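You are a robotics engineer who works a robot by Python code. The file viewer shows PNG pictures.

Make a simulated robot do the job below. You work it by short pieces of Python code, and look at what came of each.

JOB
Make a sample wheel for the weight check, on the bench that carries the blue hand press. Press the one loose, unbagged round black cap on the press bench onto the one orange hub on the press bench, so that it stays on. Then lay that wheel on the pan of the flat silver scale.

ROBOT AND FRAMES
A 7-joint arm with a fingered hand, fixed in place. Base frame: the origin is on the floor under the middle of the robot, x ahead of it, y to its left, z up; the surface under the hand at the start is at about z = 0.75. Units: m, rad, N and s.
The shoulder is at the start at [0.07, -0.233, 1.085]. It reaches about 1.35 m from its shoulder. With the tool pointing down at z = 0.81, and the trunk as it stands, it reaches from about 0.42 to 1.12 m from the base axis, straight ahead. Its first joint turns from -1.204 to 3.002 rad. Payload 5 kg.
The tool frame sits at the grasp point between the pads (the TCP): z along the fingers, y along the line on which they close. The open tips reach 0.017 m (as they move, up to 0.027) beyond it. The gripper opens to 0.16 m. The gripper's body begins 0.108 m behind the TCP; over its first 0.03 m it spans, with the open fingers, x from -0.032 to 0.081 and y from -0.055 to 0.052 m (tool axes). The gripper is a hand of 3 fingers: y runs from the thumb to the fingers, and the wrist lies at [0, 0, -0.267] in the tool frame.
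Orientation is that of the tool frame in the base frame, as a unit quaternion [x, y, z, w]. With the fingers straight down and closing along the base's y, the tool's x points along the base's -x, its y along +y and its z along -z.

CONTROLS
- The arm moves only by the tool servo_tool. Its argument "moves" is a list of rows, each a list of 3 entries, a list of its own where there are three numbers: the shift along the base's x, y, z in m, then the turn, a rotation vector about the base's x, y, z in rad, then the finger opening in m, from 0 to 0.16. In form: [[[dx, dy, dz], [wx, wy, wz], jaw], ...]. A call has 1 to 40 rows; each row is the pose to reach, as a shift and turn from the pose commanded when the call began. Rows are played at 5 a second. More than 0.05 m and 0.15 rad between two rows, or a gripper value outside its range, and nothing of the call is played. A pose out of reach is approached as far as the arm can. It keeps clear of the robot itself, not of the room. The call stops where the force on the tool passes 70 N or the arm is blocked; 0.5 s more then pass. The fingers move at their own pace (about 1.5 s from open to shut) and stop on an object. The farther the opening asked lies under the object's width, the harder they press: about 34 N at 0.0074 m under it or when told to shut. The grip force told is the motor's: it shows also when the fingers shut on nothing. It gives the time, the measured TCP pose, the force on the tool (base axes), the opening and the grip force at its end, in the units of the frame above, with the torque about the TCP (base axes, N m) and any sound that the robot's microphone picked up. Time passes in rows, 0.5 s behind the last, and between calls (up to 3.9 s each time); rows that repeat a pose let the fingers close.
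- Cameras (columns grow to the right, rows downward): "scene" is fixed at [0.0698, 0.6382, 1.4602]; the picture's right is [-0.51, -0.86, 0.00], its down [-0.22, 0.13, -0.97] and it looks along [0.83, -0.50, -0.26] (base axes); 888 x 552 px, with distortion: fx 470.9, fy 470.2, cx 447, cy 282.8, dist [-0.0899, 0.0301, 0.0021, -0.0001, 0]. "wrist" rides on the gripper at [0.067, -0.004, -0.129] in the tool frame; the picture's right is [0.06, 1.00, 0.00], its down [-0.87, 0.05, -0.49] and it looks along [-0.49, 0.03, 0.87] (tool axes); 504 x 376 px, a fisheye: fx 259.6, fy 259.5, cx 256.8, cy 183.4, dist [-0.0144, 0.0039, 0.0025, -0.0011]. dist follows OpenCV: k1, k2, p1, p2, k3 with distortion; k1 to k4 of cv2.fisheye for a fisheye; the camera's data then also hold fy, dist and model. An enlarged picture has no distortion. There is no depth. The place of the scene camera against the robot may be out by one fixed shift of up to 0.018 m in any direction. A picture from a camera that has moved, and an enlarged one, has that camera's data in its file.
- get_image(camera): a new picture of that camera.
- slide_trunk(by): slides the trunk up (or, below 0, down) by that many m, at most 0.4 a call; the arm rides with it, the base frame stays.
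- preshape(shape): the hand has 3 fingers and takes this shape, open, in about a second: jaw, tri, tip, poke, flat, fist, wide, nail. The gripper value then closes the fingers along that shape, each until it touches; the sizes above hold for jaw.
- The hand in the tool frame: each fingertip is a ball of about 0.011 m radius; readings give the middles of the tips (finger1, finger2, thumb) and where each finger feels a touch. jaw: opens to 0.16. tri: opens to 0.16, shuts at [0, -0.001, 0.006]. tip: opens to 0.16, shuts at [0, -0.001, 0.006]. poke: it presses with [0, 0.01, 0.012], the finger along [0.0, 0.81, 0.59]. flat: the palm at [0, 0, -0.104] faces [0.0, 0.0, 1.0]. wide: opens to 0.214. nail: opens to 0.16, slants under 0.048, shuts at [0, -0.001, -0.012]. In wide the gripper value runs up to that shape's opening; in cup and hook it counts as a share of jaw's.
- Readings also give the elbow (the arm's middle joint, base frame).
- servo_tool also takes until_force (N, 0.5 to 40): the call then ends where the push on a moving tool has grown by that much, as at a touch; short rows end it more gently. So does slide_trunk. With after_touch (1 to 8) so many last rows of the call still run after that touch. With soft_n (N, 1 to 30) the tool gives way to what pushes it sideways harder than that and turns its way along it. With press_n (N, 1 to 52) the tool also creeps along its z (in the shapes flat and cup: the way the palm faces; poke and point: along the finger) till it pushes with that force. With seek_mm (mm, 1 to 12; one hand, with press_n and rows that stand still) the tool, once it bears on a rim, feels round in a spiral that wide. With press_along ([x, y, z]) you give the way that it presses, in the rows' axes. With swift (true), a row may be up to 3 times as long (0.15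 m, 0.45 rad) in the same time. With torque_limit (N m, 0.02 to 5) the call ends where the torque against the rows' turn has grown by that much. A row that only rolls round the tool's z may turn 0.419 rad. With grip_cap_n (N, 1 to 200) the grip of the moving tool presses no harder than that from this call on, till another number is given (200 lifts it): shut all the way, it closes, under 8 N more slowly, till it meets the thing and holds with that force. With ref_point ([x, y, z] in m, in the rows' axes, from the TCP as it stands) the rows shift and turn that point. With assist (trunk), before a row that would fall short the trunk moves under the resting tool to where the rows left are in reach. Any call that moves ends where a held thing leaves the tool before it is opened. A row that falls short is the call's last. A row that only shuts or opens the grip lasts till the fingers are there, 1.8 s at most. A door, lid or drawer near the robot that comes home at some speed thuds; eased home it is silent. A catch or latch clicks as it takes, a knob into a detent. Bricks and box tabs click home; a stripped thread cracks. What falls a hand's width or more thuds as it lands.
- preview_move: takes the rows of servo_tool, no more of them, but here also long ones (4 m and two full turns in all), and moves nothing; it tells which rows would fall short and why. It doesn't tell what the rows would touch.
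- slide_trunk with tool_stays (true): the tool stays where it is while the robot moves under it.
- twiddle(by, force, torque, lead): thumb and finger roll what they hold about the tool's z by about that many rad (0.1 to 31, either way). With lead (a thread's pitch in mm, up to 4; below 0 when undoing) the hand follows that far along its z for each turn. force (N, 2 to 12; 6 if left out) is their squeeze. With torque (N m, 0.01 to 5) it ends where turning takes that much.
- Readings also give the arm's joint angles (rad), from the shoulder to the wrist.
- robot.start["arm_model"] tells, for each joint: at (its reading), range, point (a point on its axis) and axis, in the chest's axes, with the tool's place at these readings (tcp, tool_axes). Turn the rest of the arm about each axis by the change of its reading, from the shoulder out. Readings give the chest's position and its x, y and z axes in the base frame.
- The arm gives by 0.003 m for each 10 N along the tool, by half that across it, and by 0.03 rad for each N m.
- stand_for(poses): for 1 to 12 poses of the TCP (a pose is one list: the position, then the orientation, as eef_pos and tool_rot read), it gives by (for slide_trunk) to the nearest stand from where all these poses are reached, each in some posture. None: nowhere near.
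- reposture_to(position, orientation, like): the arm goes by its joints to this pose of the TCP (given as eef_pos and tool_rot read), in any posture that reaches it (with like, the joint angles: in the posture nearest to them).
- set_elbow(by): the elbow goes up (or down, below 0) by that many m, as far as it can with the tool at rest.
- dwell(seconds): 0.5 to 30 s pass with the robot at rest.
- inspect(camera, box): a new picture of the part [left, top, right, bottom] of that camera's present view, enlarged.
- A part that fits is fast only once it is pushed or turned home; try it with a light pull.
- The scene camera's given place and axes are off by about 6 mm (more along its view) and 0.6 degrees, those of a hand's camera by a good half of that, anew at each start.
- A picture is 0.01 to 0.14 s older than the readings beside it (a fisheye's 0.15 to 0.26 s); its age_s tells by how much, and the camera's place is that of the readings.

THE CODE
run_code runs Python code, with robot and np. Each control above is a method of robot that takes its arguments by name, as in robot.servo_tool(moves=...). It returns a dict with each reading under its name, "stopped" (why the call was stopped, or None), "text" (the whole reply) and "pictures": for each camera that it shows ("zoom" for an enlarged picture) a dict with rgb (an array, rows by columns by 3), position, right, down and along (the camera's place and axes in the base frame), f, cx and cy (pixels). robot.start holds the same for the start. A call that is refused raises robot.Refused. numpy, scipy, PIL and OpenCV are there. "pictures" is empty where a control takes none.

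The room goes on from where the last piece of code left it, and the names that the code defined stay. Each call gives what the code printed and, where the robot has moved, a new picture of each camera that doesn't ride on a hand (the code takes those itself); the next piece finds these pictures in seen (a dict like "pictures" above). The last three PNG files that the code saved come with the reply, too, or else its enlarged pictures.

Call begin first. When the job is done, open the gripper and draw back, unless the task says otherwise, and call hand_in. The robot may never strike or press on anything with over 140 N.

Request:
begin()

```text
The code runs in /workdir/runs/start0.
time_s: 0.0
eef_pos: [0.4045, -0.5653, 0.9811]
tool_rot: [0.0, 1.0, 0.0, -0.001]
wrist_force: [-0.1, 0.1, 0.1]
moment: [-0.01, 0.0, 0.0]
finger_gap: 0.16
finger_force: 0.0
shape: jaw
fingertips: [[0.0148, 0.0899, 0.0073], [-0.0151, 0.0896, 0.0076], [0.0005, -0.0922, 0.0055]]
joint angles: [0.386, 2.101, -0.119, 2.311, -1.443, 0.56, 0.639]
elbow: [0.0012, -0.7207, 1.3557]
trunk travel left (down, up): [-0.475, 0.465]
chest position: [0.0012, -0.0057, 1.0839]
chest axes: [[1.0, 0.0, -0.0013], [0.0, 1.0, 0.0057], [0.0013, -0.0057, 1.0]]
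at 0 s; pictures: scene
```

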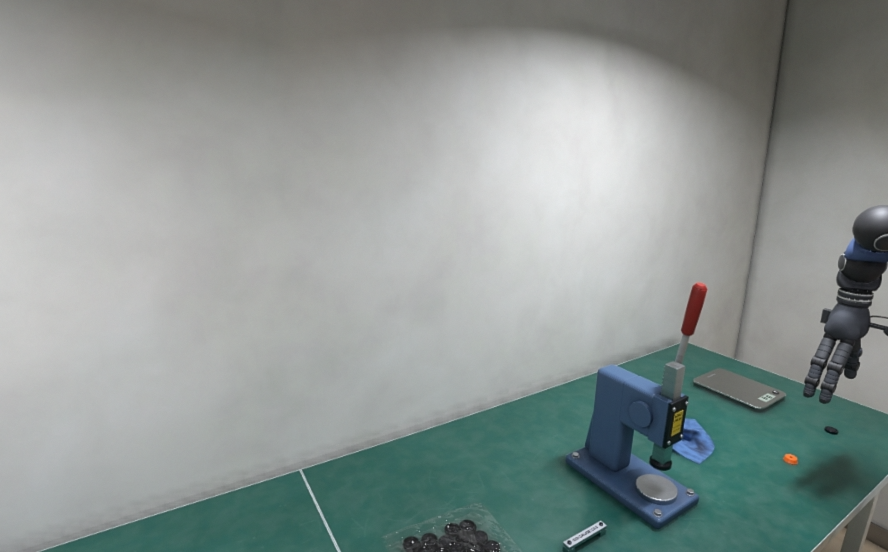

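```python
from PIL import Image
import cv2
print(robot.start.keys())
print(robot.start['arm_model'])
def save(p,name):
    Image.fromarray(p['rgb']).save(name)
r=robot.get_image(camera='wrist'); w=r['pictures']['wrist']; save(w,'w0.png')
print({k:v for k,v in w.items() if k!='rgb'})
r=robot.inspect(camera='scene',box=[740,380,888,500]); z=r['pictures']['zoom']; save(z,'z0.png');print({k:v for k,v in z.items() if k!='rgb'}, z['rgb'].shape)
r=robot.inspect(camera='scene',box=[520,260,800,552]); z1=r['pictures']['zoom']; save(z1,'z1.png');print({k:v for k,v in z1.items() if k!='rgb'})
```

```text
dict_keys(['stopped', 'text', 'time_s', 'eef_pos', 'tool_rot', 'wrist_force', 'moment', 'finger_gap', 'finger_force', 'shape', 'fingertips', 'joint angles', 'elbow', 'trunk travel left (down, up)', 'chest position', 'chest axes', 'pictures', 'arm_model'])
{'at': [0.38642, 2.1019, -0.11903, 2.31047, -1.44391, 0.56043, 0.63862], 'range': [[-1.15192, 2.96706], [-0.40143, 2.56563], [-2.56563, 2.56563], [0.03491, 2.51327], [-1.46608, 1.46608], [-2.00713, 2.00713], [-3.00197, 3.00197]], 'point': [[0.0686, -0.1391, 0.0014], [0.0686, -0.2271, 0.0019], [0.0363, -0.3719, 0.0817], [-0.0028, -0.712, 0.2786], [0.3711, -0.51, 0.2515], [0.401, -0.5511, 0.1722], [0.4011, -0.5516, 0.1172]], 'axis': [[0.0, -1.0, 0.0057], [-0.9258, -0.0021, -0.3781], [-0.1915, -0.8596, 0.4737], [-0.2139, 0.5076, 0.8346], [0.5042, -0.6744, 0.5394], [0.8029, 0.5961, -0.0052], [0.0014, -0.0105, -0.9999]], 'slides': [False, False, False, False, False, False, False], 'tcp': [0.4014, -0.5539, -0.0945], 'tool_axes': [[-1.0, -0.0001, -0.0014], [-0.0001, 0.9999, -0.0105], [0.0014, -0.0105, -0.9999]]}
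{'position': array([ 0.338 , -0.5699,  1.1122]), 'right': array([-6.260e-02,  9.981e-01, -2.000e-04]), 'down': array([0.8699, 0.0547, 0.4902]), 'along': array([ 0.4893,  0.0305, -0.8716]), 'f': 259.6, 'cx': 256.8, 'cy': 183.4, 'fy': 259.5, 'dist': array([-0.0144,  0.0039,  0.0025, -0.0011]), 'model': 'fisheye', 'age_s': 0.184}
{'position': array([0.0698, 0.6382, 1.4602]), 'right': array([-0.5135, -0.8581,  0.    ]), 'down': array([-0.2244,  0.1343, -0.9652]), 'along': array([ 0.8282, -0.4956, -0.2616]), 'f': 1980.4, 'cx': -1184.3, 'cy': -421.9, 'age_s': 0.083} (549, 888, 3)
{'position': array([0.0698, 0.6382, 1.4602]), 'right': array([-0.5135, -0.8581,  0.    ]), 'down': array([-0.2244,  0.1343, -0.9652]), 'along': array([ 0.8282, -0.4956, -0.2616]), 'f': 836.0, 'cx': 46.5, 'cy': 43.5, 'age_s': 0.083}
at 0 s; pictures: w0.png, z0.png, z1.png
```

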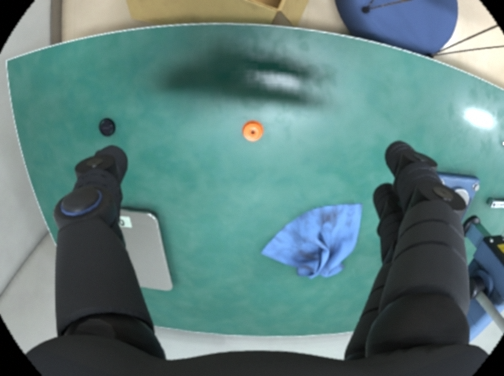

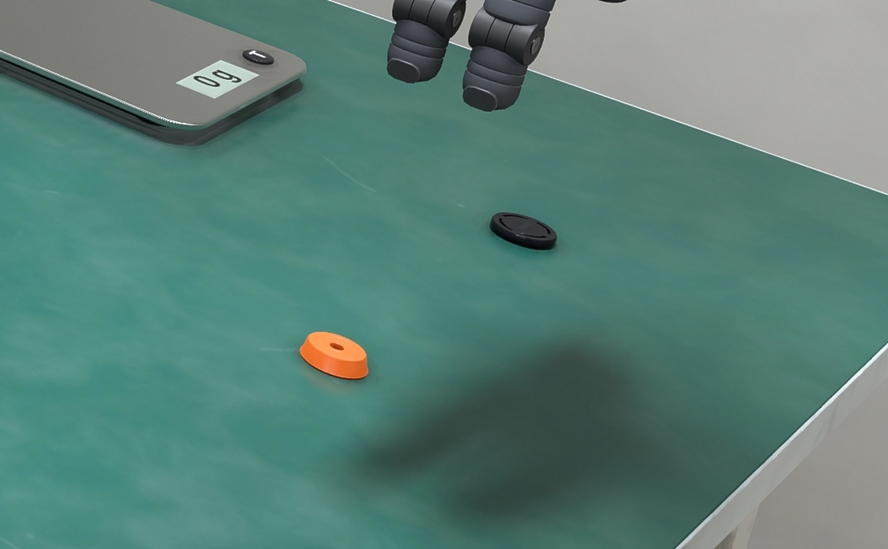

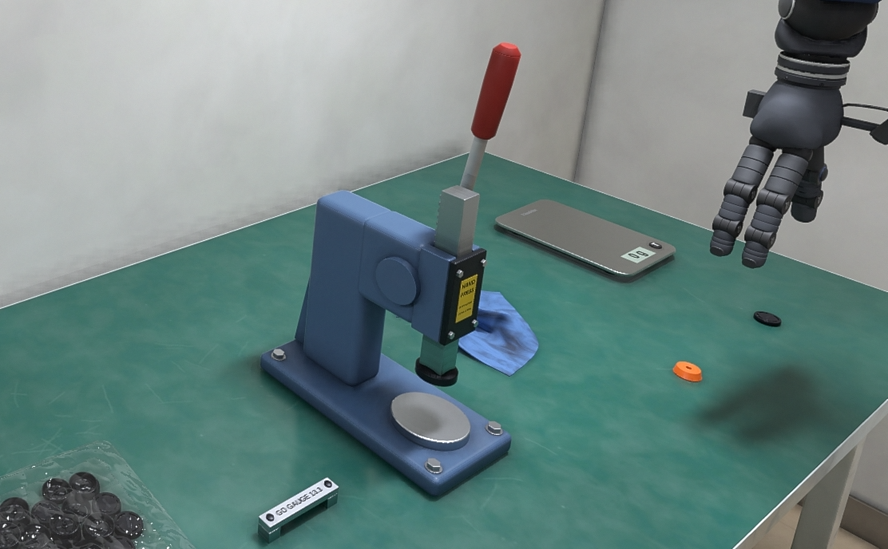

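```python
def zoom(cam,box,name):
    r=robot.inspect(camera=cam,box=box); z=r['pictures']['zoom']; save(z,name); return z
za=zoom('scene',[620,390,720,510],'a.png')
zb=zoom('scene',[540,505,630,552],'b.png')
zc=zoom('scene',[770,415,850,475],'c.png')
```

```text
at 0 s; pictures: a.png, b.png, c.png
```

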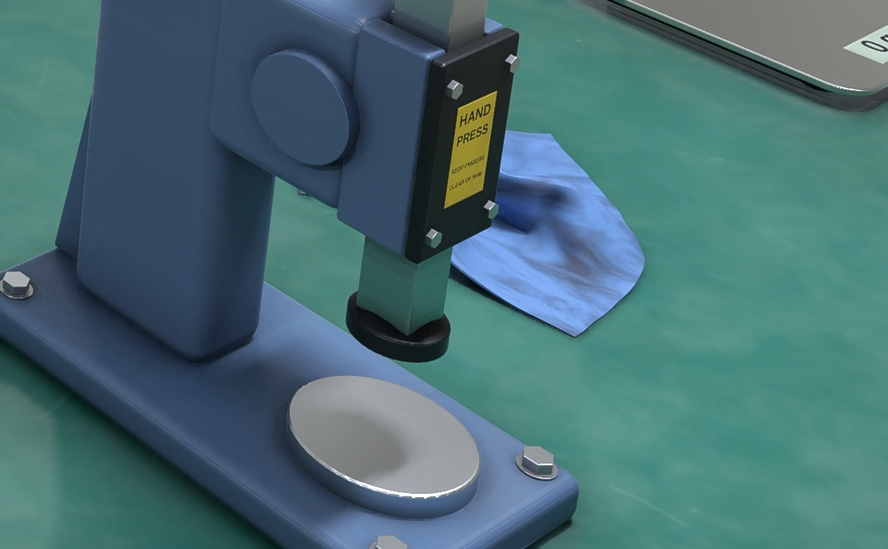

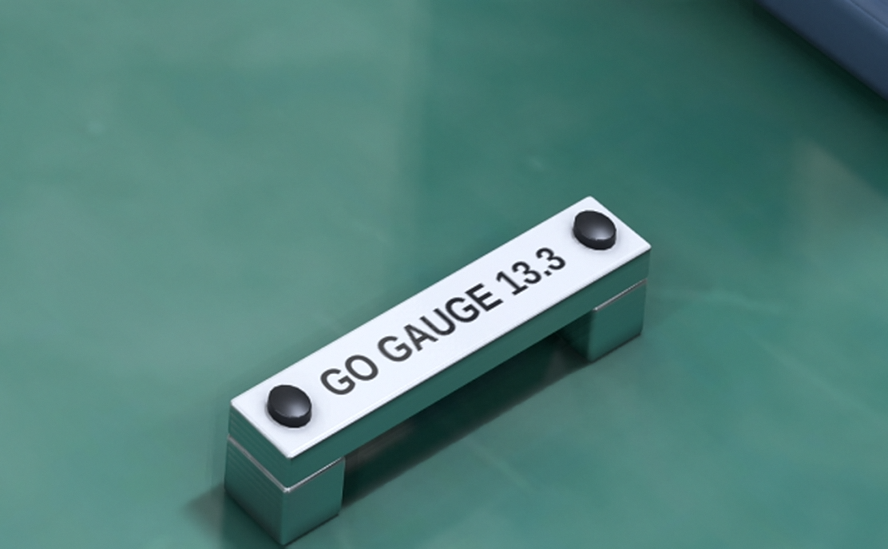

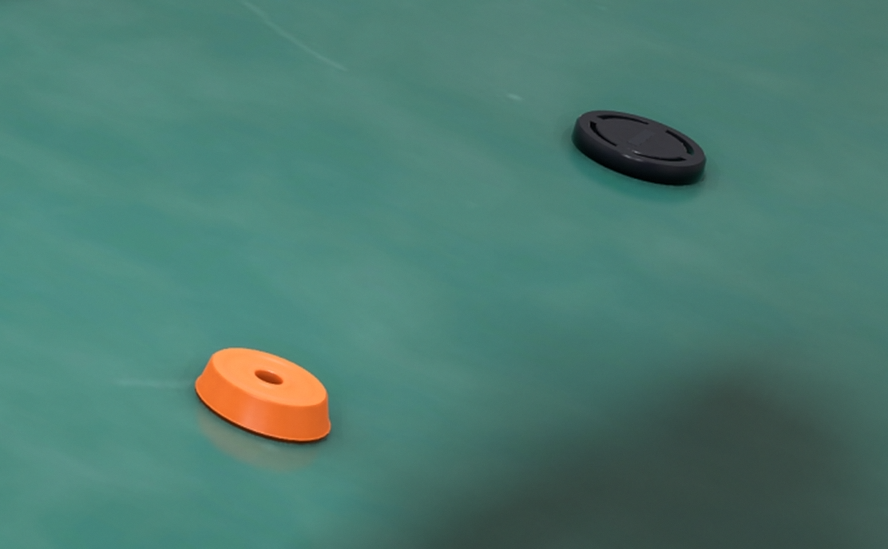

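```python
from scipy.spatial.transform import Rotation as Rot
np.set_printoptions(precision=4,suppress=True)
def ray(p,u,v):
    fx=p['f']; fy=p.get('fy',fx)
    K=np.array([[fx,0,p['cx']],[0,fy,p['cy']],[0,0,1.]])
    pt=np.array([[[u,v]]],float)
    if p.get('model')=='fisheye':
        xd=(u-p['cx'])/fx; yd=(v-p['cy'])/fy; td=np.hypot(xd,yd); k=p['dist']; t=td
        for i in range(20):
            t=td/(1+k[0]*t**2+k[1]*t**4+k[2]*t**6+k[3]*t**8)
        s=np.sin(t)/max(td,1e-9)
        d=p['right']*xd*s+p['down']*yd*s+p['along']*np.cos(t)
    else:
        if 'dist' in p: x,y=cv2.undistortPoints(pt,K,np.array(p['dist']))[0,0]
        else: x,y=(u-p['cx'])/fx,(v-p['cy'])/fy
        d=p['right']*x+p['down']*y+p['along']
    return np.array(p['position']),d/np.linalg.norm(d)
def proj(p,X):
    X=np.atleast_2d(X)-p['position']; c=np.stack([X@p['right'],X@p['down'],X@p['along']],1)
    fx=p['f']; fy=p.get('fy',fx)
    if p.get('model')=='fisheye':
        r=np.hypot(c[:,0],c[:,1]); t=np.arctan2(r,c[:,2]); k=p['dist']
        td=t*(1+k[0]*t**2+k[1]*t**4+k[2]*t**6+k[3]*t**8)
        return np.stack([p['cx']+fx*td*c[:,0]/r,p['cy']+fy*td*c[:,1]/r],1)
    if 'dist' in p:
        K=np.array([[fx,0,p['cx']],[0,fy,p['cy']],[0,0,1.]])
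        return cv2.projectPoints(c,np.zeros(3),np.zeros(3),K,np.array(p['dist']))[0][:,0]
    return np.stack([p['cx']+fx*c[:,0]/c[:,2],p['cy']+fy*c[:,1]/c[:,2]],1)
def onz(p,u,v,z):
    o,d=ray(p,u,v); return o+d*(z-o[2])/d[2]
def tri(*obs):
    A=np.zeros((3,3)); b=np.zeros(3); rs=[ray(*o) for o in obs]
    for o,d in rs:
        M=np.eye(3)-np.outer(d,d); A+=M; b+=M@o
    X=np.linalg.solve(A,b)
    return X,[round(float(np.linalg.norm(np.cross(X-o,d))),4) for o,d in rs]
s0=robot.start['pictures']['scene']
print('hub',tri((zc,268,377),(w,253,132)))
print('cap',tri((zc,640,138),(w,107,127)))
print(onz(zc,268,377,.76),onz(zc,640,138,.757))
print('anvil',onz(za,384,436,.79), onz(za,384,436,.78))
for uv in [(694,379),(720,370),(787,393),(762,407)]: print(onz(s0,*uv,.765))
print(onz(zb,440,320,.77))
zw=zoom('wrist',[70,90,290,170],'a.png')
zw2=zoom('wrist',[380,130,504,376],'b.png')
```

```text
hub (array([ 0.4503, -0.5683,  0.7642]), [0.0009, 0.0009])
cap (array([ 0.4462, -0.7967,  0.7649]), [0.0008, 0.0008])
[ 0.4516 -0.5752  0.76  ] [ 0.4496 -0.8128  0.757 ]
anvil [ 0.5455 -0.1643  0.79  ] [ 0.5526 -0.1763  0.78  ]
[ 0.8266 -0.7557  0.765 ]
[ 0.8169 -0.8963  0.765 ]
[ 0.6095 -0.9162  0.765 ]
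[ 0.6103 -0.7586  0.765 ]
[0.5508 0.0435 0.77  ]
at 0 s; pictures: a.png, b.png
```

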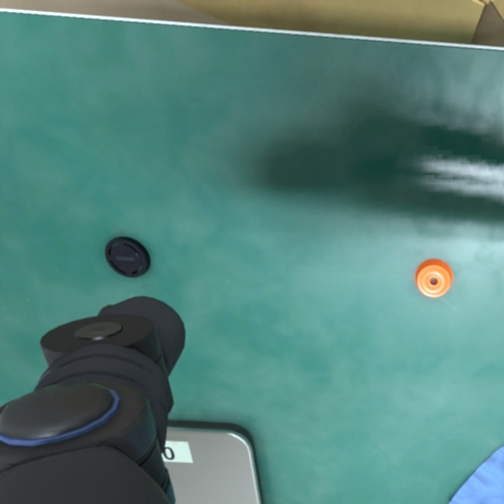

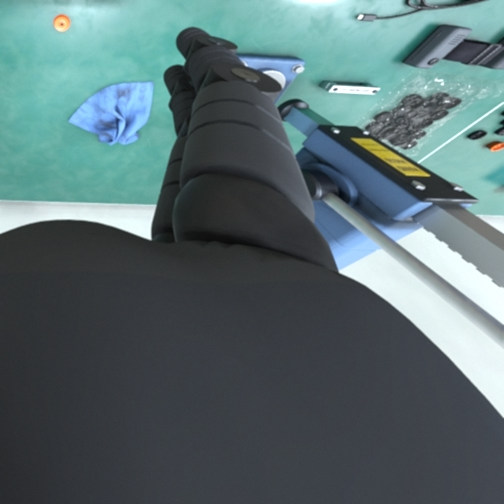

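```python
last=robot.start
def pose(r=None):
    r=r or last
    return np.array(r['eef_pos']),Rot.from_quat(r['tool_rot'])
def show(r):
    print('pos',np.array(r['eef_pos']),'rot',np.array(r['tool_rot']),'F',r['wrist_force'],'M',r['moment'],'gap',r['finger_gap'],'ff',r['finger_force'],'stop',r['stopped'],'t',r['time_s'])
JAW=[0.16]
def servo(rows,quiet=False,**kw):
    global last
    rows=[[[float(x) for x in a],[float(x) for x in b],float(c)] for a,b,c in rows]
    last=robot.servo_tool(moves=rows,**kw); JAW[0]=rows[-1][2]
    if not quiet: show(last)
    return last
def rows_to(dp,dw,jaw,step=0.035,astep=0.11,hold=1,minn=1):
    dp=np.array(dp,float); dw=np.array(dw,float)
    n=max(minn,int(np.ceil(max(np.linalg.norm(dp)/step,np.linalg.norm(dw)/astep))))
    rows=[[dp*(i+1)/n,dw*(i+1)/n,jaw] for i in range(n)]
    return rows+[rows[-1]]*hold
def rel(dp,dw=(0,0,0),jaw=None,step=0.035,astep=0.11,hold=1,**kw):
    return servo(rows_to(dp,dw,JAW[0] if jaw is None else jaw,step,astep,hold),**kw)
def goto(p,R=None,jaw=None,step=0.035,astep=0.11,hold=1,**kw):
    p0,R0=pose()
    dw=(R*R0.inv()).as_rotvec() if R is not None else np.zeros(3)
    return rel(np.array(p)-p0,dw,jaw,step,astep,hold,**kw)
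def preview(p,R=None):
    p0,R0=pose()
    dw=(R*R0.inv()).as_rotvec() if R is not None else np.zeros(3)
    rows=rows_to(np.array(p)-p0,dw,JAW[0],0.05,0.15,0)
    rows=[[[float(x) for x in a],[float(x) for x in b],float(c)] for a,b,c in rows]
    print(robot.preview_move(moves=rows)['text'])
DOWN=Rot.from_quat([0,1,0,0])
def wimg(name=None):
    p=robot.get_image(camera='wrist')['pictures']['wrist']
    if name: save(p,name)
    return p
def ony(p,u,v,y):
    o,d=ray(p,u,v); return o+d*(y-o[1])/d[1]
for y in (-0.2,-0.23,-0.26): print(ony(s0,699,285,y),ony(s0,688,333,y),ony(s0,679,362,y))
goto([0.43,-0.568,0.83],DOWN)
w1=wimg('a.png')
u,v=proj(w1,[0.4503,-0.5683,0.764])[0]; print(u,v)
zh=zoom('wrist',[u-42,v-42,u+42,v+42],'b.png')
```

```text
[ 0.5433 -0.2     1.2297] [ 0.5516 -0.2     1.1301] [ 0.5615 -0.2     1.0644]
[ 0.5603 -0.23    1.2214] [ 0.5688 -0.23    1.1183] [ 0.5791 -0.23    1.0503]
[ 0.5772 -0.26    1.2132] [ 0.5861 -0.26    1.1064] [ 0.5966 -0.26    1.0361]
pos [ 0.4275 -0.5658  0.8308] rot [ 0.     1.     0.001 -0.001] F [-0.2, -0.3, -0.8] M [0.02, 0.0, -0.02] gap 0.1601 ff 0.1 stop None t 2.4
253.0076132080434 160.43934703230684
at 2 s; pictures: scene, a.png, b.png
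```

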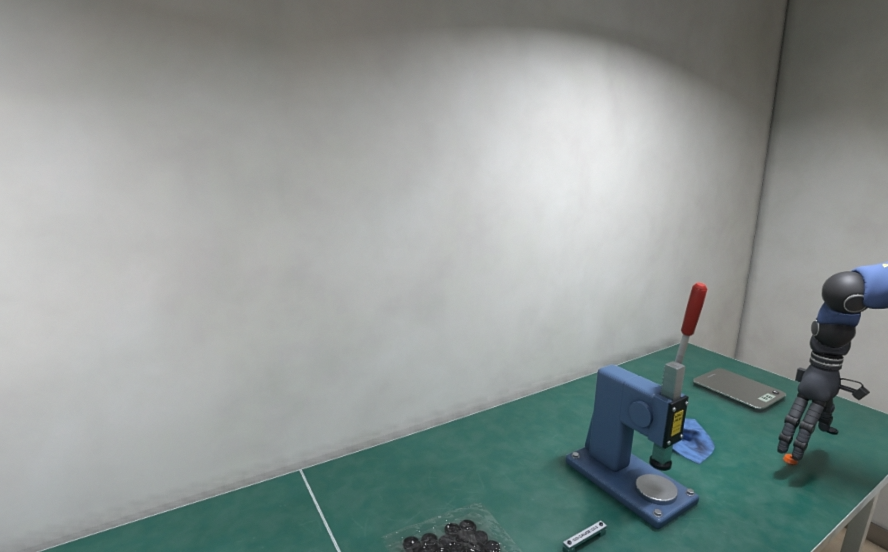

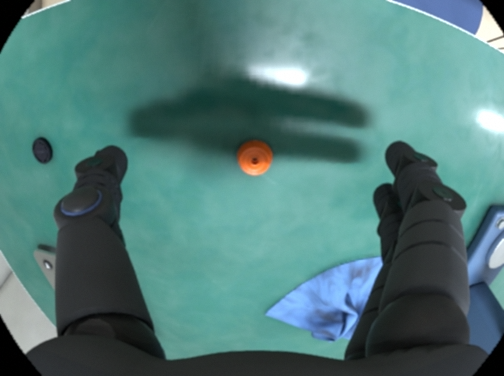

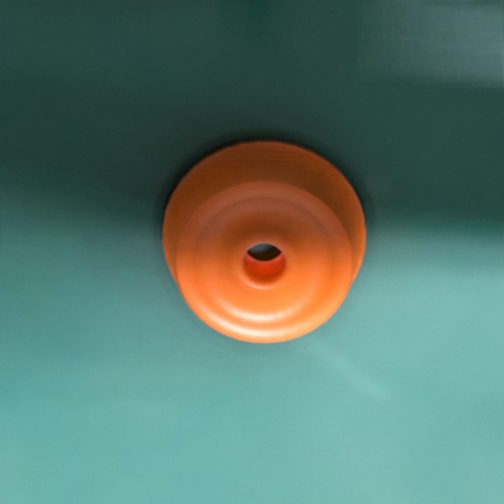

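```python
print({k:v for k,v in zh.items() if k!='rgb'})
print('hub top',tri((zh,265,263),(zw,434,281),(zc,268,377)))
print('hub top',tri((zh,265,263),(zw,434,281)))
for z in (.75,.755,.76,.765):
    print(z,onz(zh,163,233,z),onz(zh,367,233,z),onz(zh,265,141,z),'top',onz(zh,177,263,z),onz(zh,353,263,z),onz(zh,265,343,z),onz(zh,265,263,z))
goto([0.43,-0.797,0.83],DOWN)
w2=wimg('a.png')
u,v=proj(w2,[0.446,-0.797,0.76])[0]; print(u,v)
zcap=zoom('wrist',[u-42,v-42,u+42,v+42],'b.png')
zh2=zoom('scene',[770,445,810,475],'c.png')
```

```text
{'position': array([ 0.3622, -0.571 ,  0.9595]), 'right': array([-0.0641,  0.9979,  0.0009]), 'down': array([0.8701, 0.0554, 0.4898]), 'along': array([ 0.4887,  0.0322, -0.8718]), 'f': 1507.5, 'cx': 275.0, 'cy': 390.9, 'age_s': 0.19}
hub top (array([ 0.4504, -0.5673,  0.7649]), [0.0008, 0.0013, 0.0014])
hub top (array([ 0.4534, -0.5672,  0.7592]), [0.0008, 0.0008])
0.75 [ 0.4535 -0.5818  0.75  ] [ 0.4515 -0.5512  0.75  ] [ 0.438  -0.5674  0.75  ] top [ 0.4583 -0.5796  0.75  ] [ 0.4566 -0.5528  0.75  ] [ 0.4712 -0.5654  0.75  ] [ 0.4575 -0.5662  0.75  ]
0.755 [ 0.4513 -0.5816  0.755 ] [ 0.4494 -0.5517  0.755 ] [ 0.4362 -0.5675  0.755 ] top [ 0.456  -0.5794  0.755 ] [ 0.4544 -0.5533  0.755 ] [ 0.4686 -0.5655  0.755 ] [ 0.4552 -0.5663  0.755 ]
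0.76 [ 0.4491 -0.5813  0.76  ] [ 0.4473 -0.5521  0.76  ] [ 0.4344 -0.5676  0.76  ] top [ 0.4537 -0.5792  0.76  ] [ 0.4521 -0.5537  0.76  ] [ 0.466  -0.5656  0.76  ] [ 0.4529 -0.5664  0.76  ]
0.765 [ 0.447  -0.5811  0.765 ] [ 0.4451 -0.5526  0.765 ] [ 0.4326 -0.5677  0.765 ] top [ 0.4514 -0.579   0.765 ] [ 0.4498 -0.5541  0.765 ] [ 0.4634 -0.5658  0.765 ] [ 0.4506 -0.5666  0.765 ]
pos [ 0.4315 -0.7977  0.8294] rot [-0.001  1.     0.     0.   ] F [0.2, -0.1, 0.8] M [-0.01, -0.01, 0.0] gap 0.1601 ff 0.0 stop None t 4.3
256.71981874811127 151.35641501874966
at 4 s; pictures: scene, a.png, b.png, c.png
```

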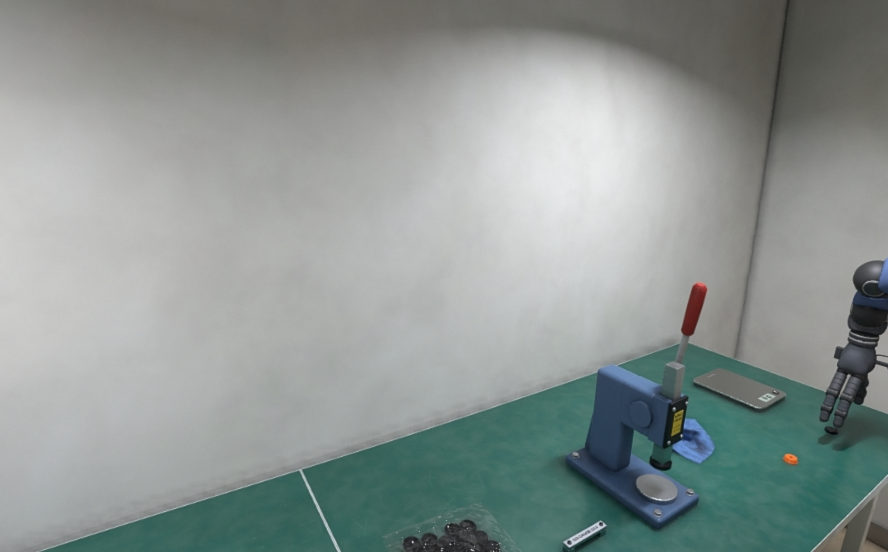

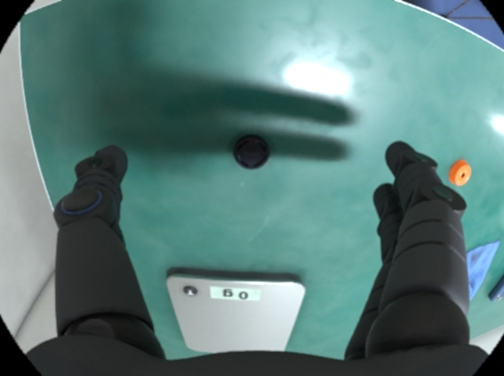

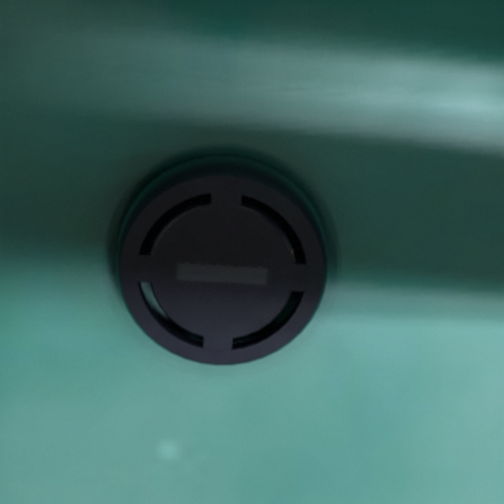

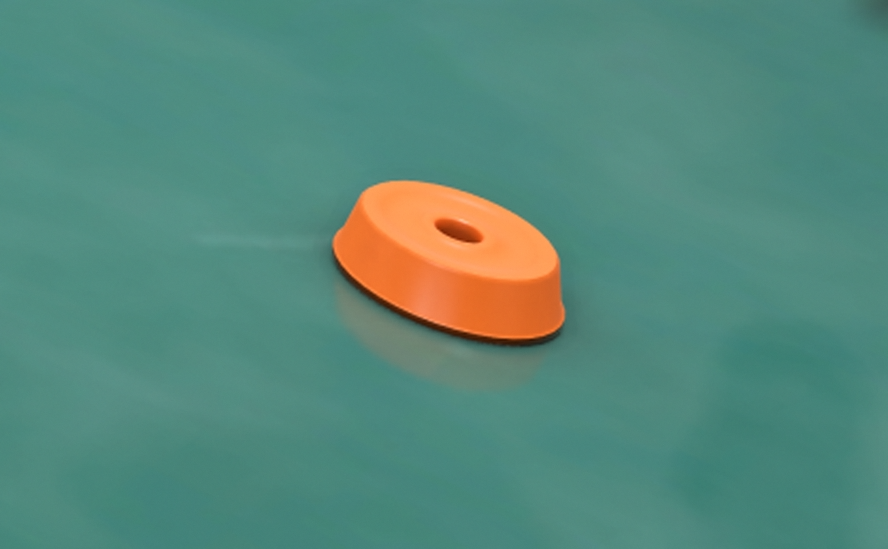

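```python
print(tri((zcap,222,272),(zw,128,258)),tri((zcap,222,272),(zc,640,138)))
for z in (.755,.76): print(onz(zcap,118,268,z),onz(zcap,327,268,z),onz(zcap,222,272,z),onz(zcap,222,365,z))
def ori(yaw,pitch):
    # fingers lean forward (away from camera side) by pitch, heading yaw
    return Rot.from_euler('z',yaw,degrees=True)*Rot.from_euler('y',-pitch,degrees=True)*DOWN
rel([0,0.05,0.1])
R=ori(70,35)
preview([0.47,-0.45,0.95],R)
goto([0.47,-0.45,0.95],R)
print(last['text'])
w3=wimg('a.png')
```

```text
(array([ 0.4499, -0.8012,  0.7578]), [0.0006, 0.0006]) (array([ 0.4468, -0.8012,  0.7628]), [0.0003, 0.0003])
[ 0.4508 -0.8164  0.755 ] [ 0.4488 -0.7857  0.755 ] [ 0.4504 -0.8011  0.755 ] [ 0.4657 -0.8003  0.755 ]
[ 0.4487 -0.816   0.76  ] [ 0.4467 -0.7862  0.76  ] [ 0.4483 -0.8011  0.76  ] [ 0.4632 -0.8003  0.76  ]
pos [ 0.4323 -0.7489  0.9291] rot [0. 1. 0. 0.] F [0.7, -1.0, -0.5] M [-0.01, -0.01, 0.01] gap 0.1601 ff 0.0 stop None t 5.9
every row is in reach
fingertips at the last pose, as now bent (base frame): [[0.381, -0.426, 0.939], [0.39, -0.403, 0.956], [0.556, -0.478, 0.949]]
pos [ 0.4699 -0.4494  0.9527] rot [-0.548  0.78   0.175  0.248] F [-1.4, -0.2, -0.8] M [0.0, 0.0, 0.01] gap 0.1601 ff 0.0 stop None t 9.1
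time_s: 9.1
eef_pos: [0.4699, -0.4494, 0.9527]
tool_rot: [-0.548, 0.78, 0.175, 0.248]
wrist_force: [-1.4, -0.2, -0.8]
moment: [0.0, 0.0, 0.01]
finger_gap: 0.1601
finger_force: 0.0
shape: jaw
fingertips: [[0.0156, 0.0897, 0.0062], [-0.0154, 0.09, 0.0055], [0.0005, -0.0922, 0.0055]]
joint angles: [0.618, 2.033, -0.518, 2.307, -0.813, 0.7, -0.389]
elbow: [-0.0386, -0.7468, 1.2947]
joints allow a turn about the tool's z of: [3.316, -2.618]
trunk travel left (down, up): [-0.475, 0.465]
chest position: [0.0013, -0.0063, 1.0835]
chest axes: [[1.0, 0.0, -0.001], [0.0001, 1.0, 0.0059], [0.001, -0.0059, 1.0]]
at 9 s; pictures: scene, a.png
```

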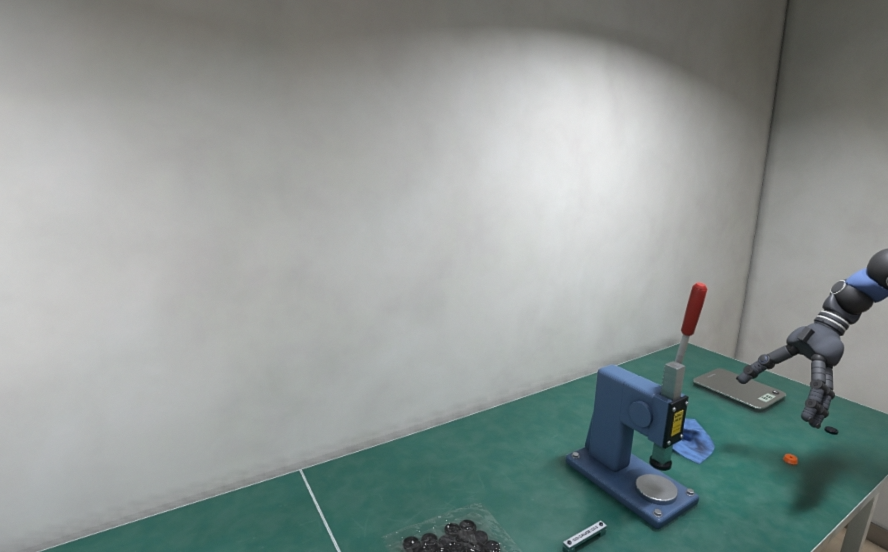

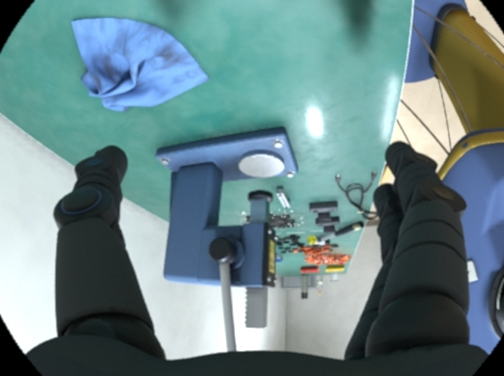

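```python
def show180(p,name):
    Image.fromarray(p['rgb'][::-1,::-1]).save(name)
zp1=zoom('wrist',[215,130,305,220],'a.png')
zp2=zoom('wrist',[170,190,340,360],'b.png')
zp3=zoom('scene',[625,440,705,520],'c.png')
```

```text
at 9 s; pictures: a.png, b.png, c.png
```

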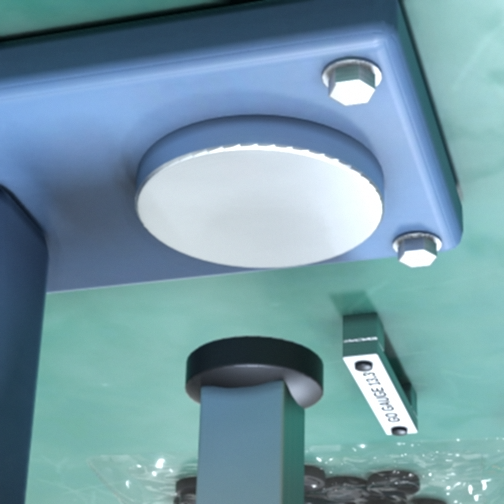

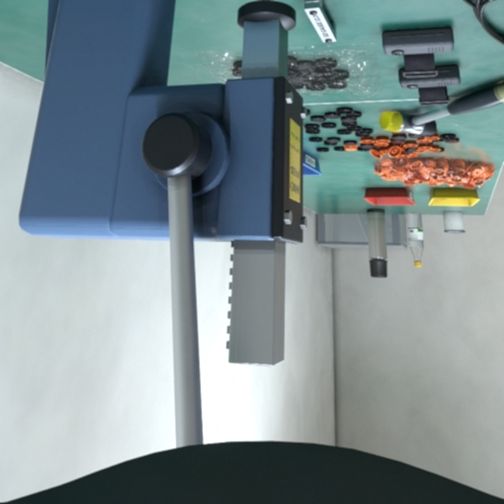

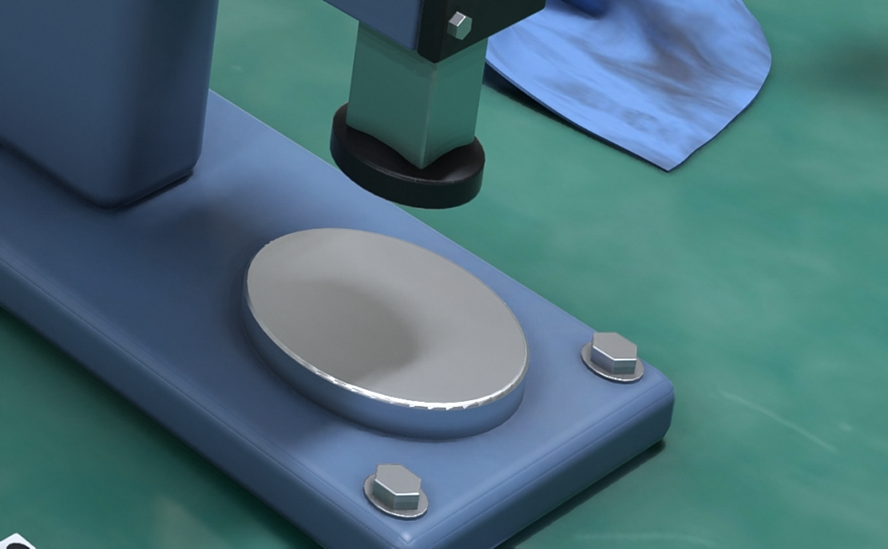

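```python
print('anvil',tri((zp1,260,206),(zp3,387,318)))
print('bolt R',tri((zp1,352,93),(zp3,615,345)))
print('bolt L',tri((zp1,418,258),(zp3,398,479)))
print('ram foot mid',tri((zp1,255,372),(zp3,408,155)))
print('ram top',tri((zp2,256,364),(z1,459,193)))
for y in (-0.23,-0.25,-0.27): print('pivot',ony(zp2,170,145,y),ony(zp2,189,440,y))
R=ori(70,60)
preview([0.47,-0.47,1.10],R)
goto([0.47,-0.47,1.10],R)
w4=wimg('a.png')
zl=zoom('scene',[640,270,750,380],'c.png')
```

```text
anvil (array([ 0.5492, -0.1693,  0.7861]), [0.001, 0.001])
bolt R (array([ 0.5052, -0.2243,  0.7834]), [0.0009, 0.0009])
bolt L (array([ 0.5053, -0.1128,  0.7829]), [0.0011, 0.0011])
ram foot mid (array([ 0.5496, -0.1693,  0.8472]), [0.0007, 0.0007])
ram top (array([ 0.5508, -0.1665,  1.0707]), [0.0009, 0.0009])
pivot [ 0.5908 -0.23    0.9539] [ 0.5653 -0.23    1.0981]
pivot [ 0.5813 -0.25    0.9579] [ 0.5573 -0.25    1.0936]
pivot [ 0.5718 -0.27    0.9618] [ 0.5493 -0.27    1.0891]
every row is in reach
fingertips at the last pose, as now bent (base frame): [[0.384, -0.44, 1.084], [0.389, -0.426, 1.11], [0.557, -0.497, 1.097]]
pos [ 0.4695 -0.4693  1.0987] rot [-0.496  0.712  0.283  0.408] F [-1.0, 0.5, 0.3] M [-0.02, -0.03, 0.01] gap 0.1601 ff 0.0 stop None t 10.6
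at 11 s; pictures: scene, a.png, c.png
```

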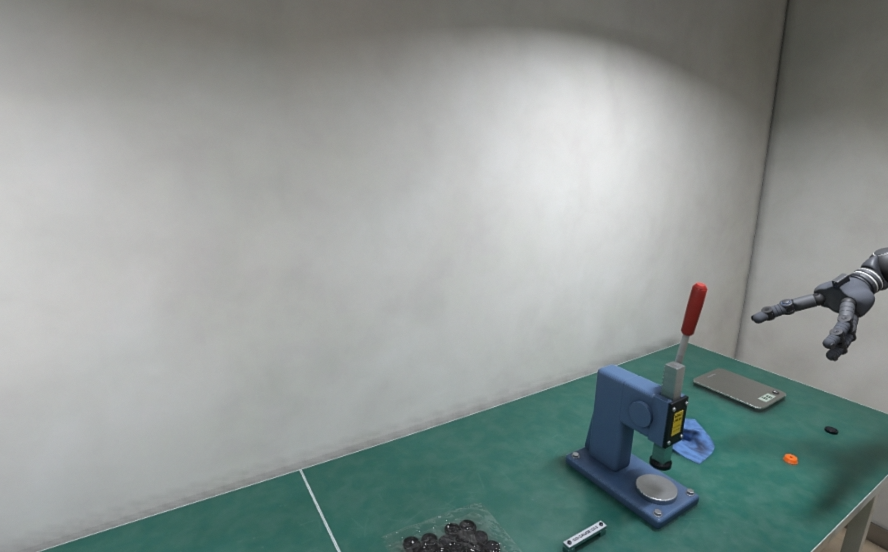

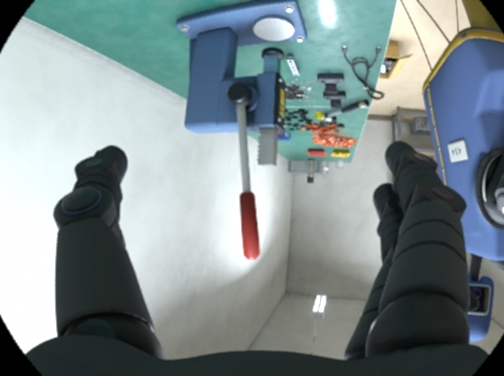

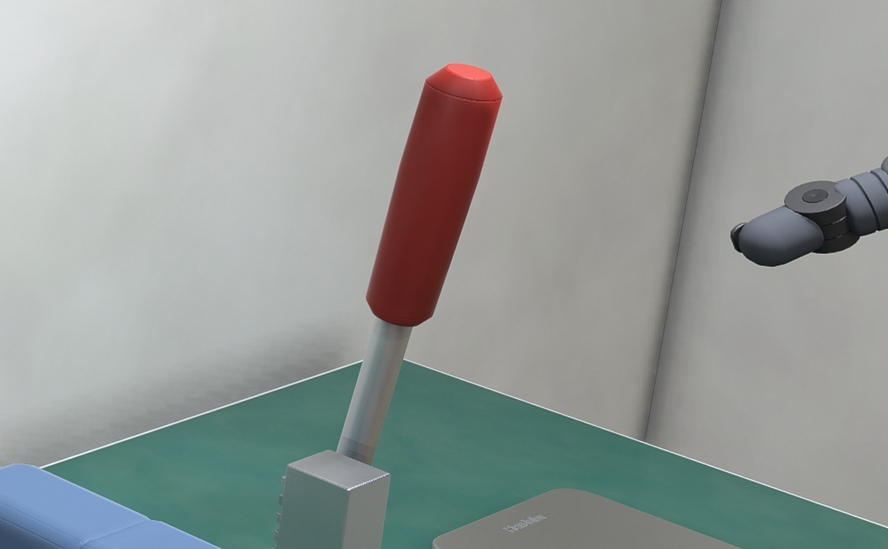

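```python
zq1=zoom('wrist',[200,175,300,275],'a.png')
zq2=zoom('wrist',[195,40,305,150],'b.png')
zq3=zoom('scene',[600,360,700,460],'c.png')
```

```text
at 11 s; pictures: a.png, b.png, c.png
```

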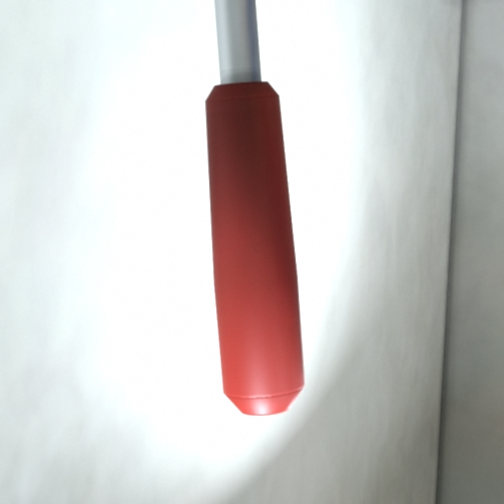

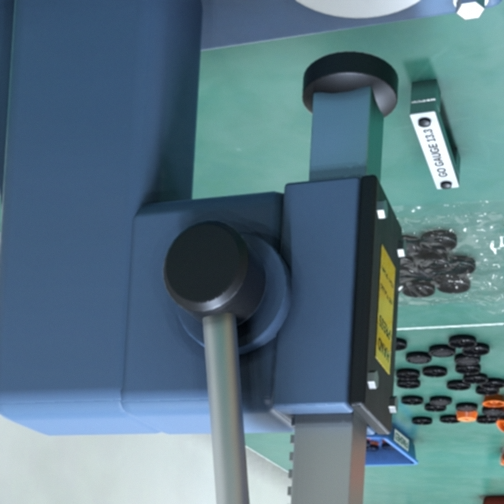

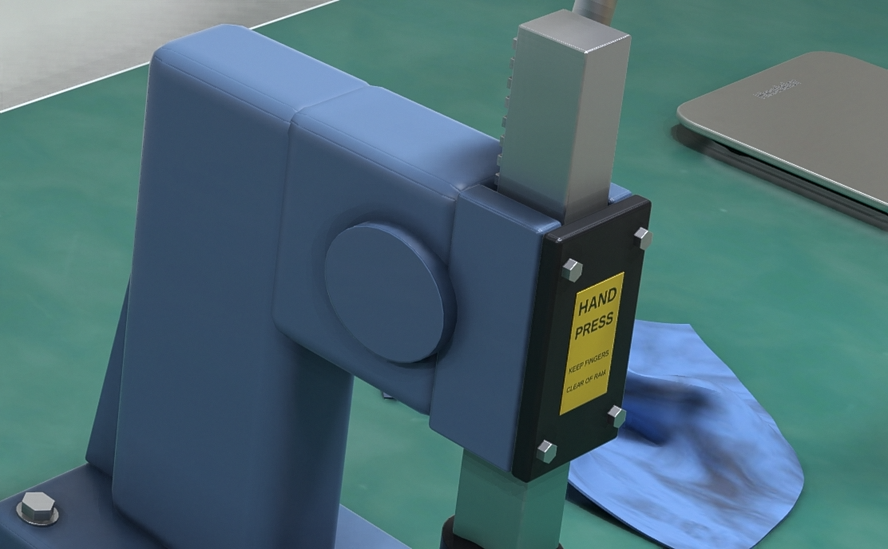

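```python
top,e=tri((zq1,264,411),(zl,468,72)); print('top',top,e)
hb,e=tri((zq1,242,84),(zl,397,313)); print('handle base',hb,e)
pv,e=tri((zq2,205,262),(zp2,170,144)); print('pivot end',pv,e)
for y in (-0.135,-0.13,-0.125): print('left boss',ony(zq3,385,293,y))
for y in (-0.25,-0.255,-0.26): print(ony(zq2,205,262,y),ony(zp2,170,144,y))
yl=(top[1]+hb[1])/2
print(ony(zq2,219,316,yl),ony(zq2,232,500,yl),ony(zq1,236,0,yl),ony(zq1,264,411,yl),ony(zq1,242,84,yl))
print('handle dia',ony(zq1,221,385,yl)-ony(zq1,305,385,yl),ony(zq1,206,100,yl)-ony(zq1,280,97,yl))
print('anvil dia',onz(zp1,137,200,.786),onz(zp1,383,210,.786))
print('ram foot',ony(zp1,186,372,-.1693),ony(zp1,323,375,-.1693),ony(zp1,255,336,-.1893),ony(zp1,255,366,-.1893))
print('head corner',tri((zq2,361,176),(zp2,273,76)))
print('front plate',tri((zq3,545,452),(zq2,401,252)),tri((zq3,617,416),(zq2,381,213)),tri((zq3,643,238),(zq2,372,381)))
print('corner lowerL',onz(zq3,525,482,0.90))
```

```text
top [ 0.5528 -0.2218  1.2235] [0.0023, 0.0023]
handle base [ 0.5671 -0.2241  1.1167] [0.0027, 0.0027]
pivot end [ 0.5788 -0.2575  0.9586] [0.0009, 0.0009]
left boss [ 0.5902 -0.135   0.9521]
left boss [ 0.5868 -0.13    0.9553]
left boss [ 0.5835 -0.125   0.9586]
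[ 0.5832 -0.25    0.9552] [ 0.5813 -0.25    0.9573]
[ 0.5809 -0.255   0.9573] [ 0.5789 -0.255   0.9583]
[ 0.5787 -0.26    0.9594] [ 0.5766 -0.26    0.9593]
[ 0.5875 -0.223   0.9672] [ 0.5769 -0.223   1.0448] [ 0.5702 -0.223   1.0863] [ 0.5522 -0.223   1.2208] [ 0.5664 -0.223   1.1142]
handle dia [ 0.0291 -0.      0.004 ] [0.0262 0.     0.0026]
anvil dia [ 0.59   -0.1818  0.786 ] [ 0.5106 -0.1556  0.786 ]
ram foot [ 0.5736 -0.1693  0.8455] [ 0.5277 -0.1693  0.8506] [ 0.5444 -0.1893  0.8442] [ 0.5441 -0.1893  0.8542]
head corner (array([ 0.5315, -0.2135,  0.9089]), [0.0001, 0.0001])
front plate (array([ 0.5275, -0.1489,  0.9146]), [0.0005, 0.0005]) (array([ 0.5272, -0.1925,  0.9151]), [0.0005, 0.0005]) (array([ 0.5276, -0.1936,  0.9889]), [0.0004, 0.0004])
corner lowerL [ 0.5313 -0.1461  0.9   ]
at 11 s; pictures: none, as the robot has not moved
```

```python
goto([0.44,-0.50,0.93],ori(-60,0) if False else ori(40,0))
for sh in ['tip','nail','tri']:
    last=robot.preshape(shape=sh); print(sh,last['finger_gap'],last['fingertips'])
    for g in (0.06,0.045,0.03):
        rel([0,0,0],jaw=g,hold=2,quiet=True); print('  ',g,last['finger_gap'],last['fingertips'])
    u,v=proj(s0,pose()[0]+[0,0,0.04])[0]
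    zoom('scene',[u-55,v-45,min(888,u+55),v+35],sh+'.png')
```

```text
pos [ 0.4388 -0.501   0.9311] rot [-0.342  0.94   0.003  0.005] F [0.2, 0.4, -0.5] M [-0.04, 0.02, 0.03] gap 0.1601 ff 0.1 stop None t 13.4
tip 0.1601 [[0.0156, 0.0897, 0.0062], [-0.0154, 0.09, 0.0055], [0.0005, -0.0922, 0.0055]]
   0.06 0.0589 [[0.015, 0.0401, 0.0055], [-0.015, 0.0401, 0.0058], [0.0003, -0.0405, 0.0046]]
   0.045 0.0431 [[0.0149, 0.0328, 0.0071], [-0.0151, 0.0334, 0.0063], [-0.0004, -0.0335, 0.0057]]
   0.03 0.0279 [[0.0148, 0.0247, 0.0069], [-0.015, 0.0246, 0.0068], [-0.0002, -0.0272, 0.0049]]
nail 0.1595 [[0.0154, 0.0888, 0.0066], [-0.0146, 0.0887, 0.0067], [-0.0004, -0.09, 0.0065]]
   0.06 0.0593 [[0.0156, 0.04, -0.0036], [-0.0146, 0.0402, -0.0029], [0.0003, -0.0421, -0.0041]]
   0.045 0.0432 [[0.0151, 0.0318, -0.0129], [-0.0147, 0.032, -0.0119], [-0.0001, -0.0337, -0.0127]]
   0.03 0.0281 [[0.0157, 0.0244, -0.012], [-0.0147, 0.0243, -0.012], [-0.0001, -0.0261, -0.0139]]
tri 0.1583 [[0.0149, 0.0861, 0.0075], [-0.0153, 0.085, 0.0084], [-0.0001, -0.09, 0.006]]
   0.06 0.0586 [[0.0151, 0.0397, 0.0062], [-0.0144, 0.0404, 0.0057], [-0.0007, -0.0419, 0.0058]]
   0.045 0.0462 [[0.0148, 0.0333, 0.0065], [-0.0145, 0.0325, 0.0057], [0.0004, -0.034, 0.0045]]
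   0.03 0.0301 [[0.0144, 0.0248, 0.0061], [-0.0151, 0.0253, 0.0056], [-0.0001, -0.0275, 0.0053]]
at 33 s; pictures: scene, tip.png, nail.png, tri.png
```

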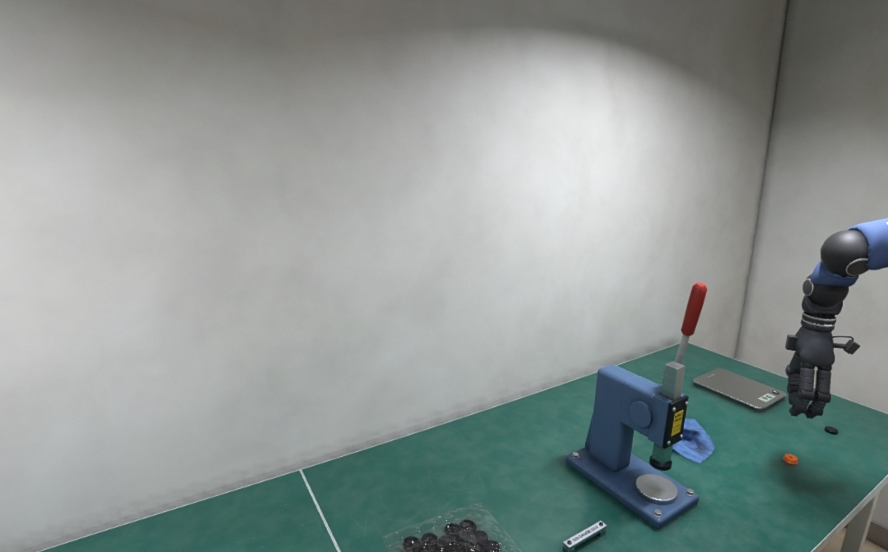

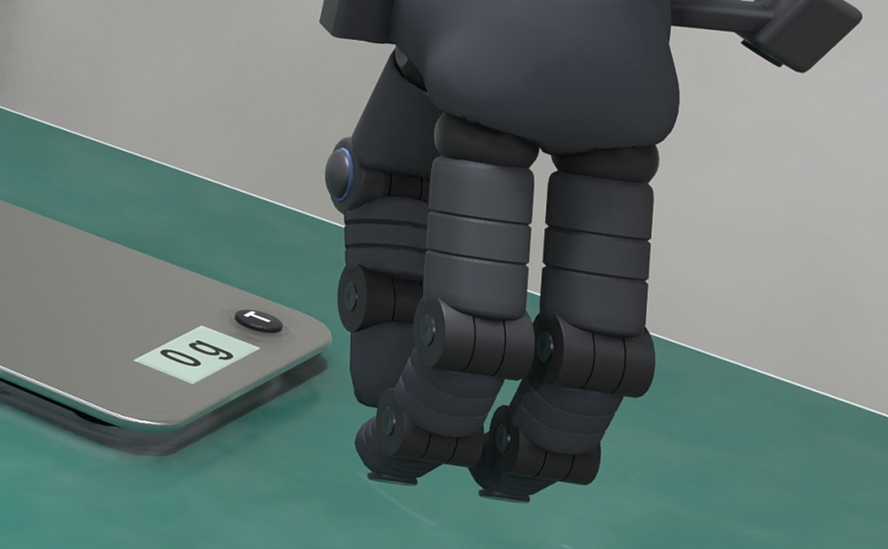

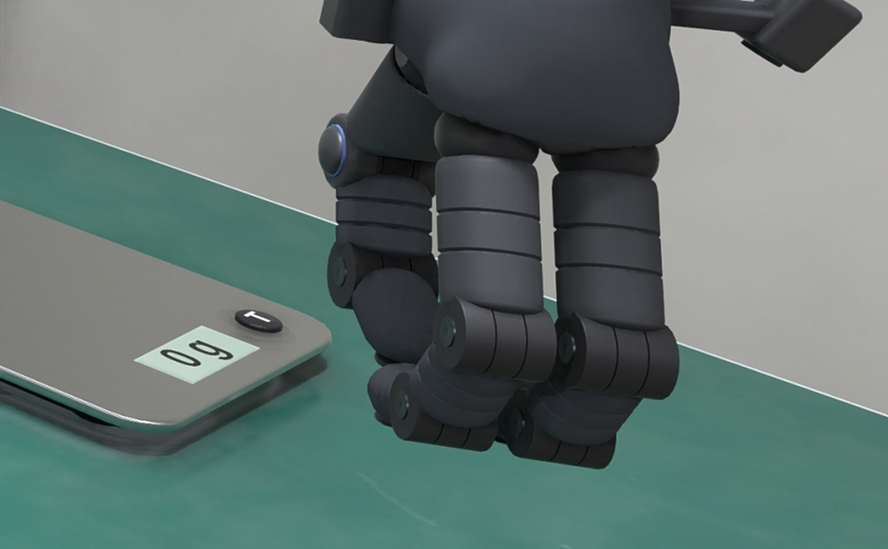

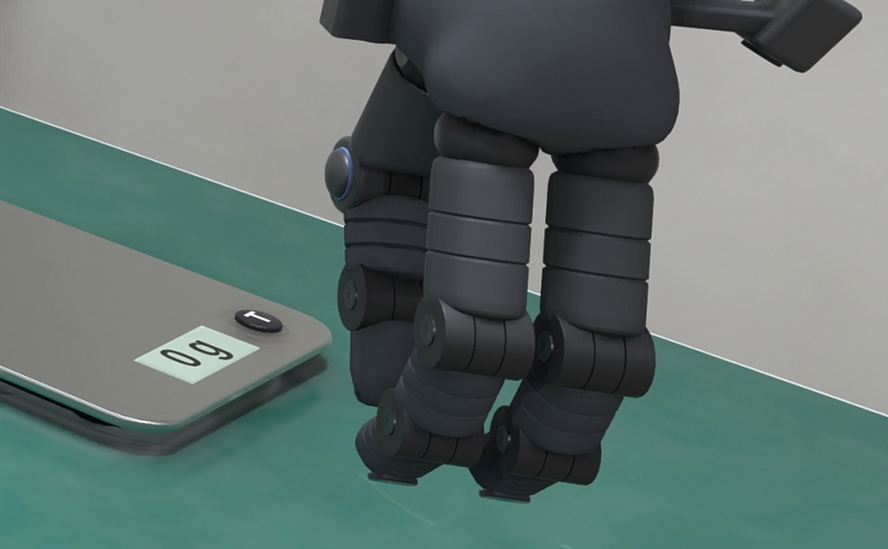

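```python
goto([0.44,-0.50,0.93],ori(108,-15))
zs={}
for sh in ['jaw','tip','nail']:
    last=robot.preshape(shape=sh)
    rel([0,0,0],jaw=0.03,hold=2,quiet=True); print('  ',last['finger_gap'],last['fingertips'])
    u,v=proj(s0,pose()[0]+[0,0,0.06])[0]
    zs[sh]=zoom('scene',[u-55,v-42,min(888,u+55),v+38],sh+'.png')
print(zs['jaw']['f'],np.linalg.norm(pose()[0]-s0['position']), (pose()[0]-s0['position'])@s0['along'])
```

```text
pos [ 0.4404 -0.5016  0.9303] rot [ 0.801 -0.584  0.107  0.074] F [-0.8, 0.2, -0.5] M [-0.01, 0.01, 0.01] gap 0.0305 ff 0.2 stop None t 35.7
   0.0303 [[0.0153, 0.0249, 0.0062], [-0.0143, 0.0251, 0.0054], [0.0006, -0.0278, 0.0047]]
   0.0294 [[0.015, 0.0249, 0.0061], [-0.0147, 0.025, 0.0062], [0.0004, -0.0271, 0.0052]]
   0.0317 [[0.0151, 0.0263, -0.0117], [-0.0141, 0.0259, -0.012], [0.0002, -0.0284, -0.0133]]
3010.7 1.310166012381637 1.0104022799999999
at 48 s; pictures: scene, jaw.png, tip.png, nail.png
```

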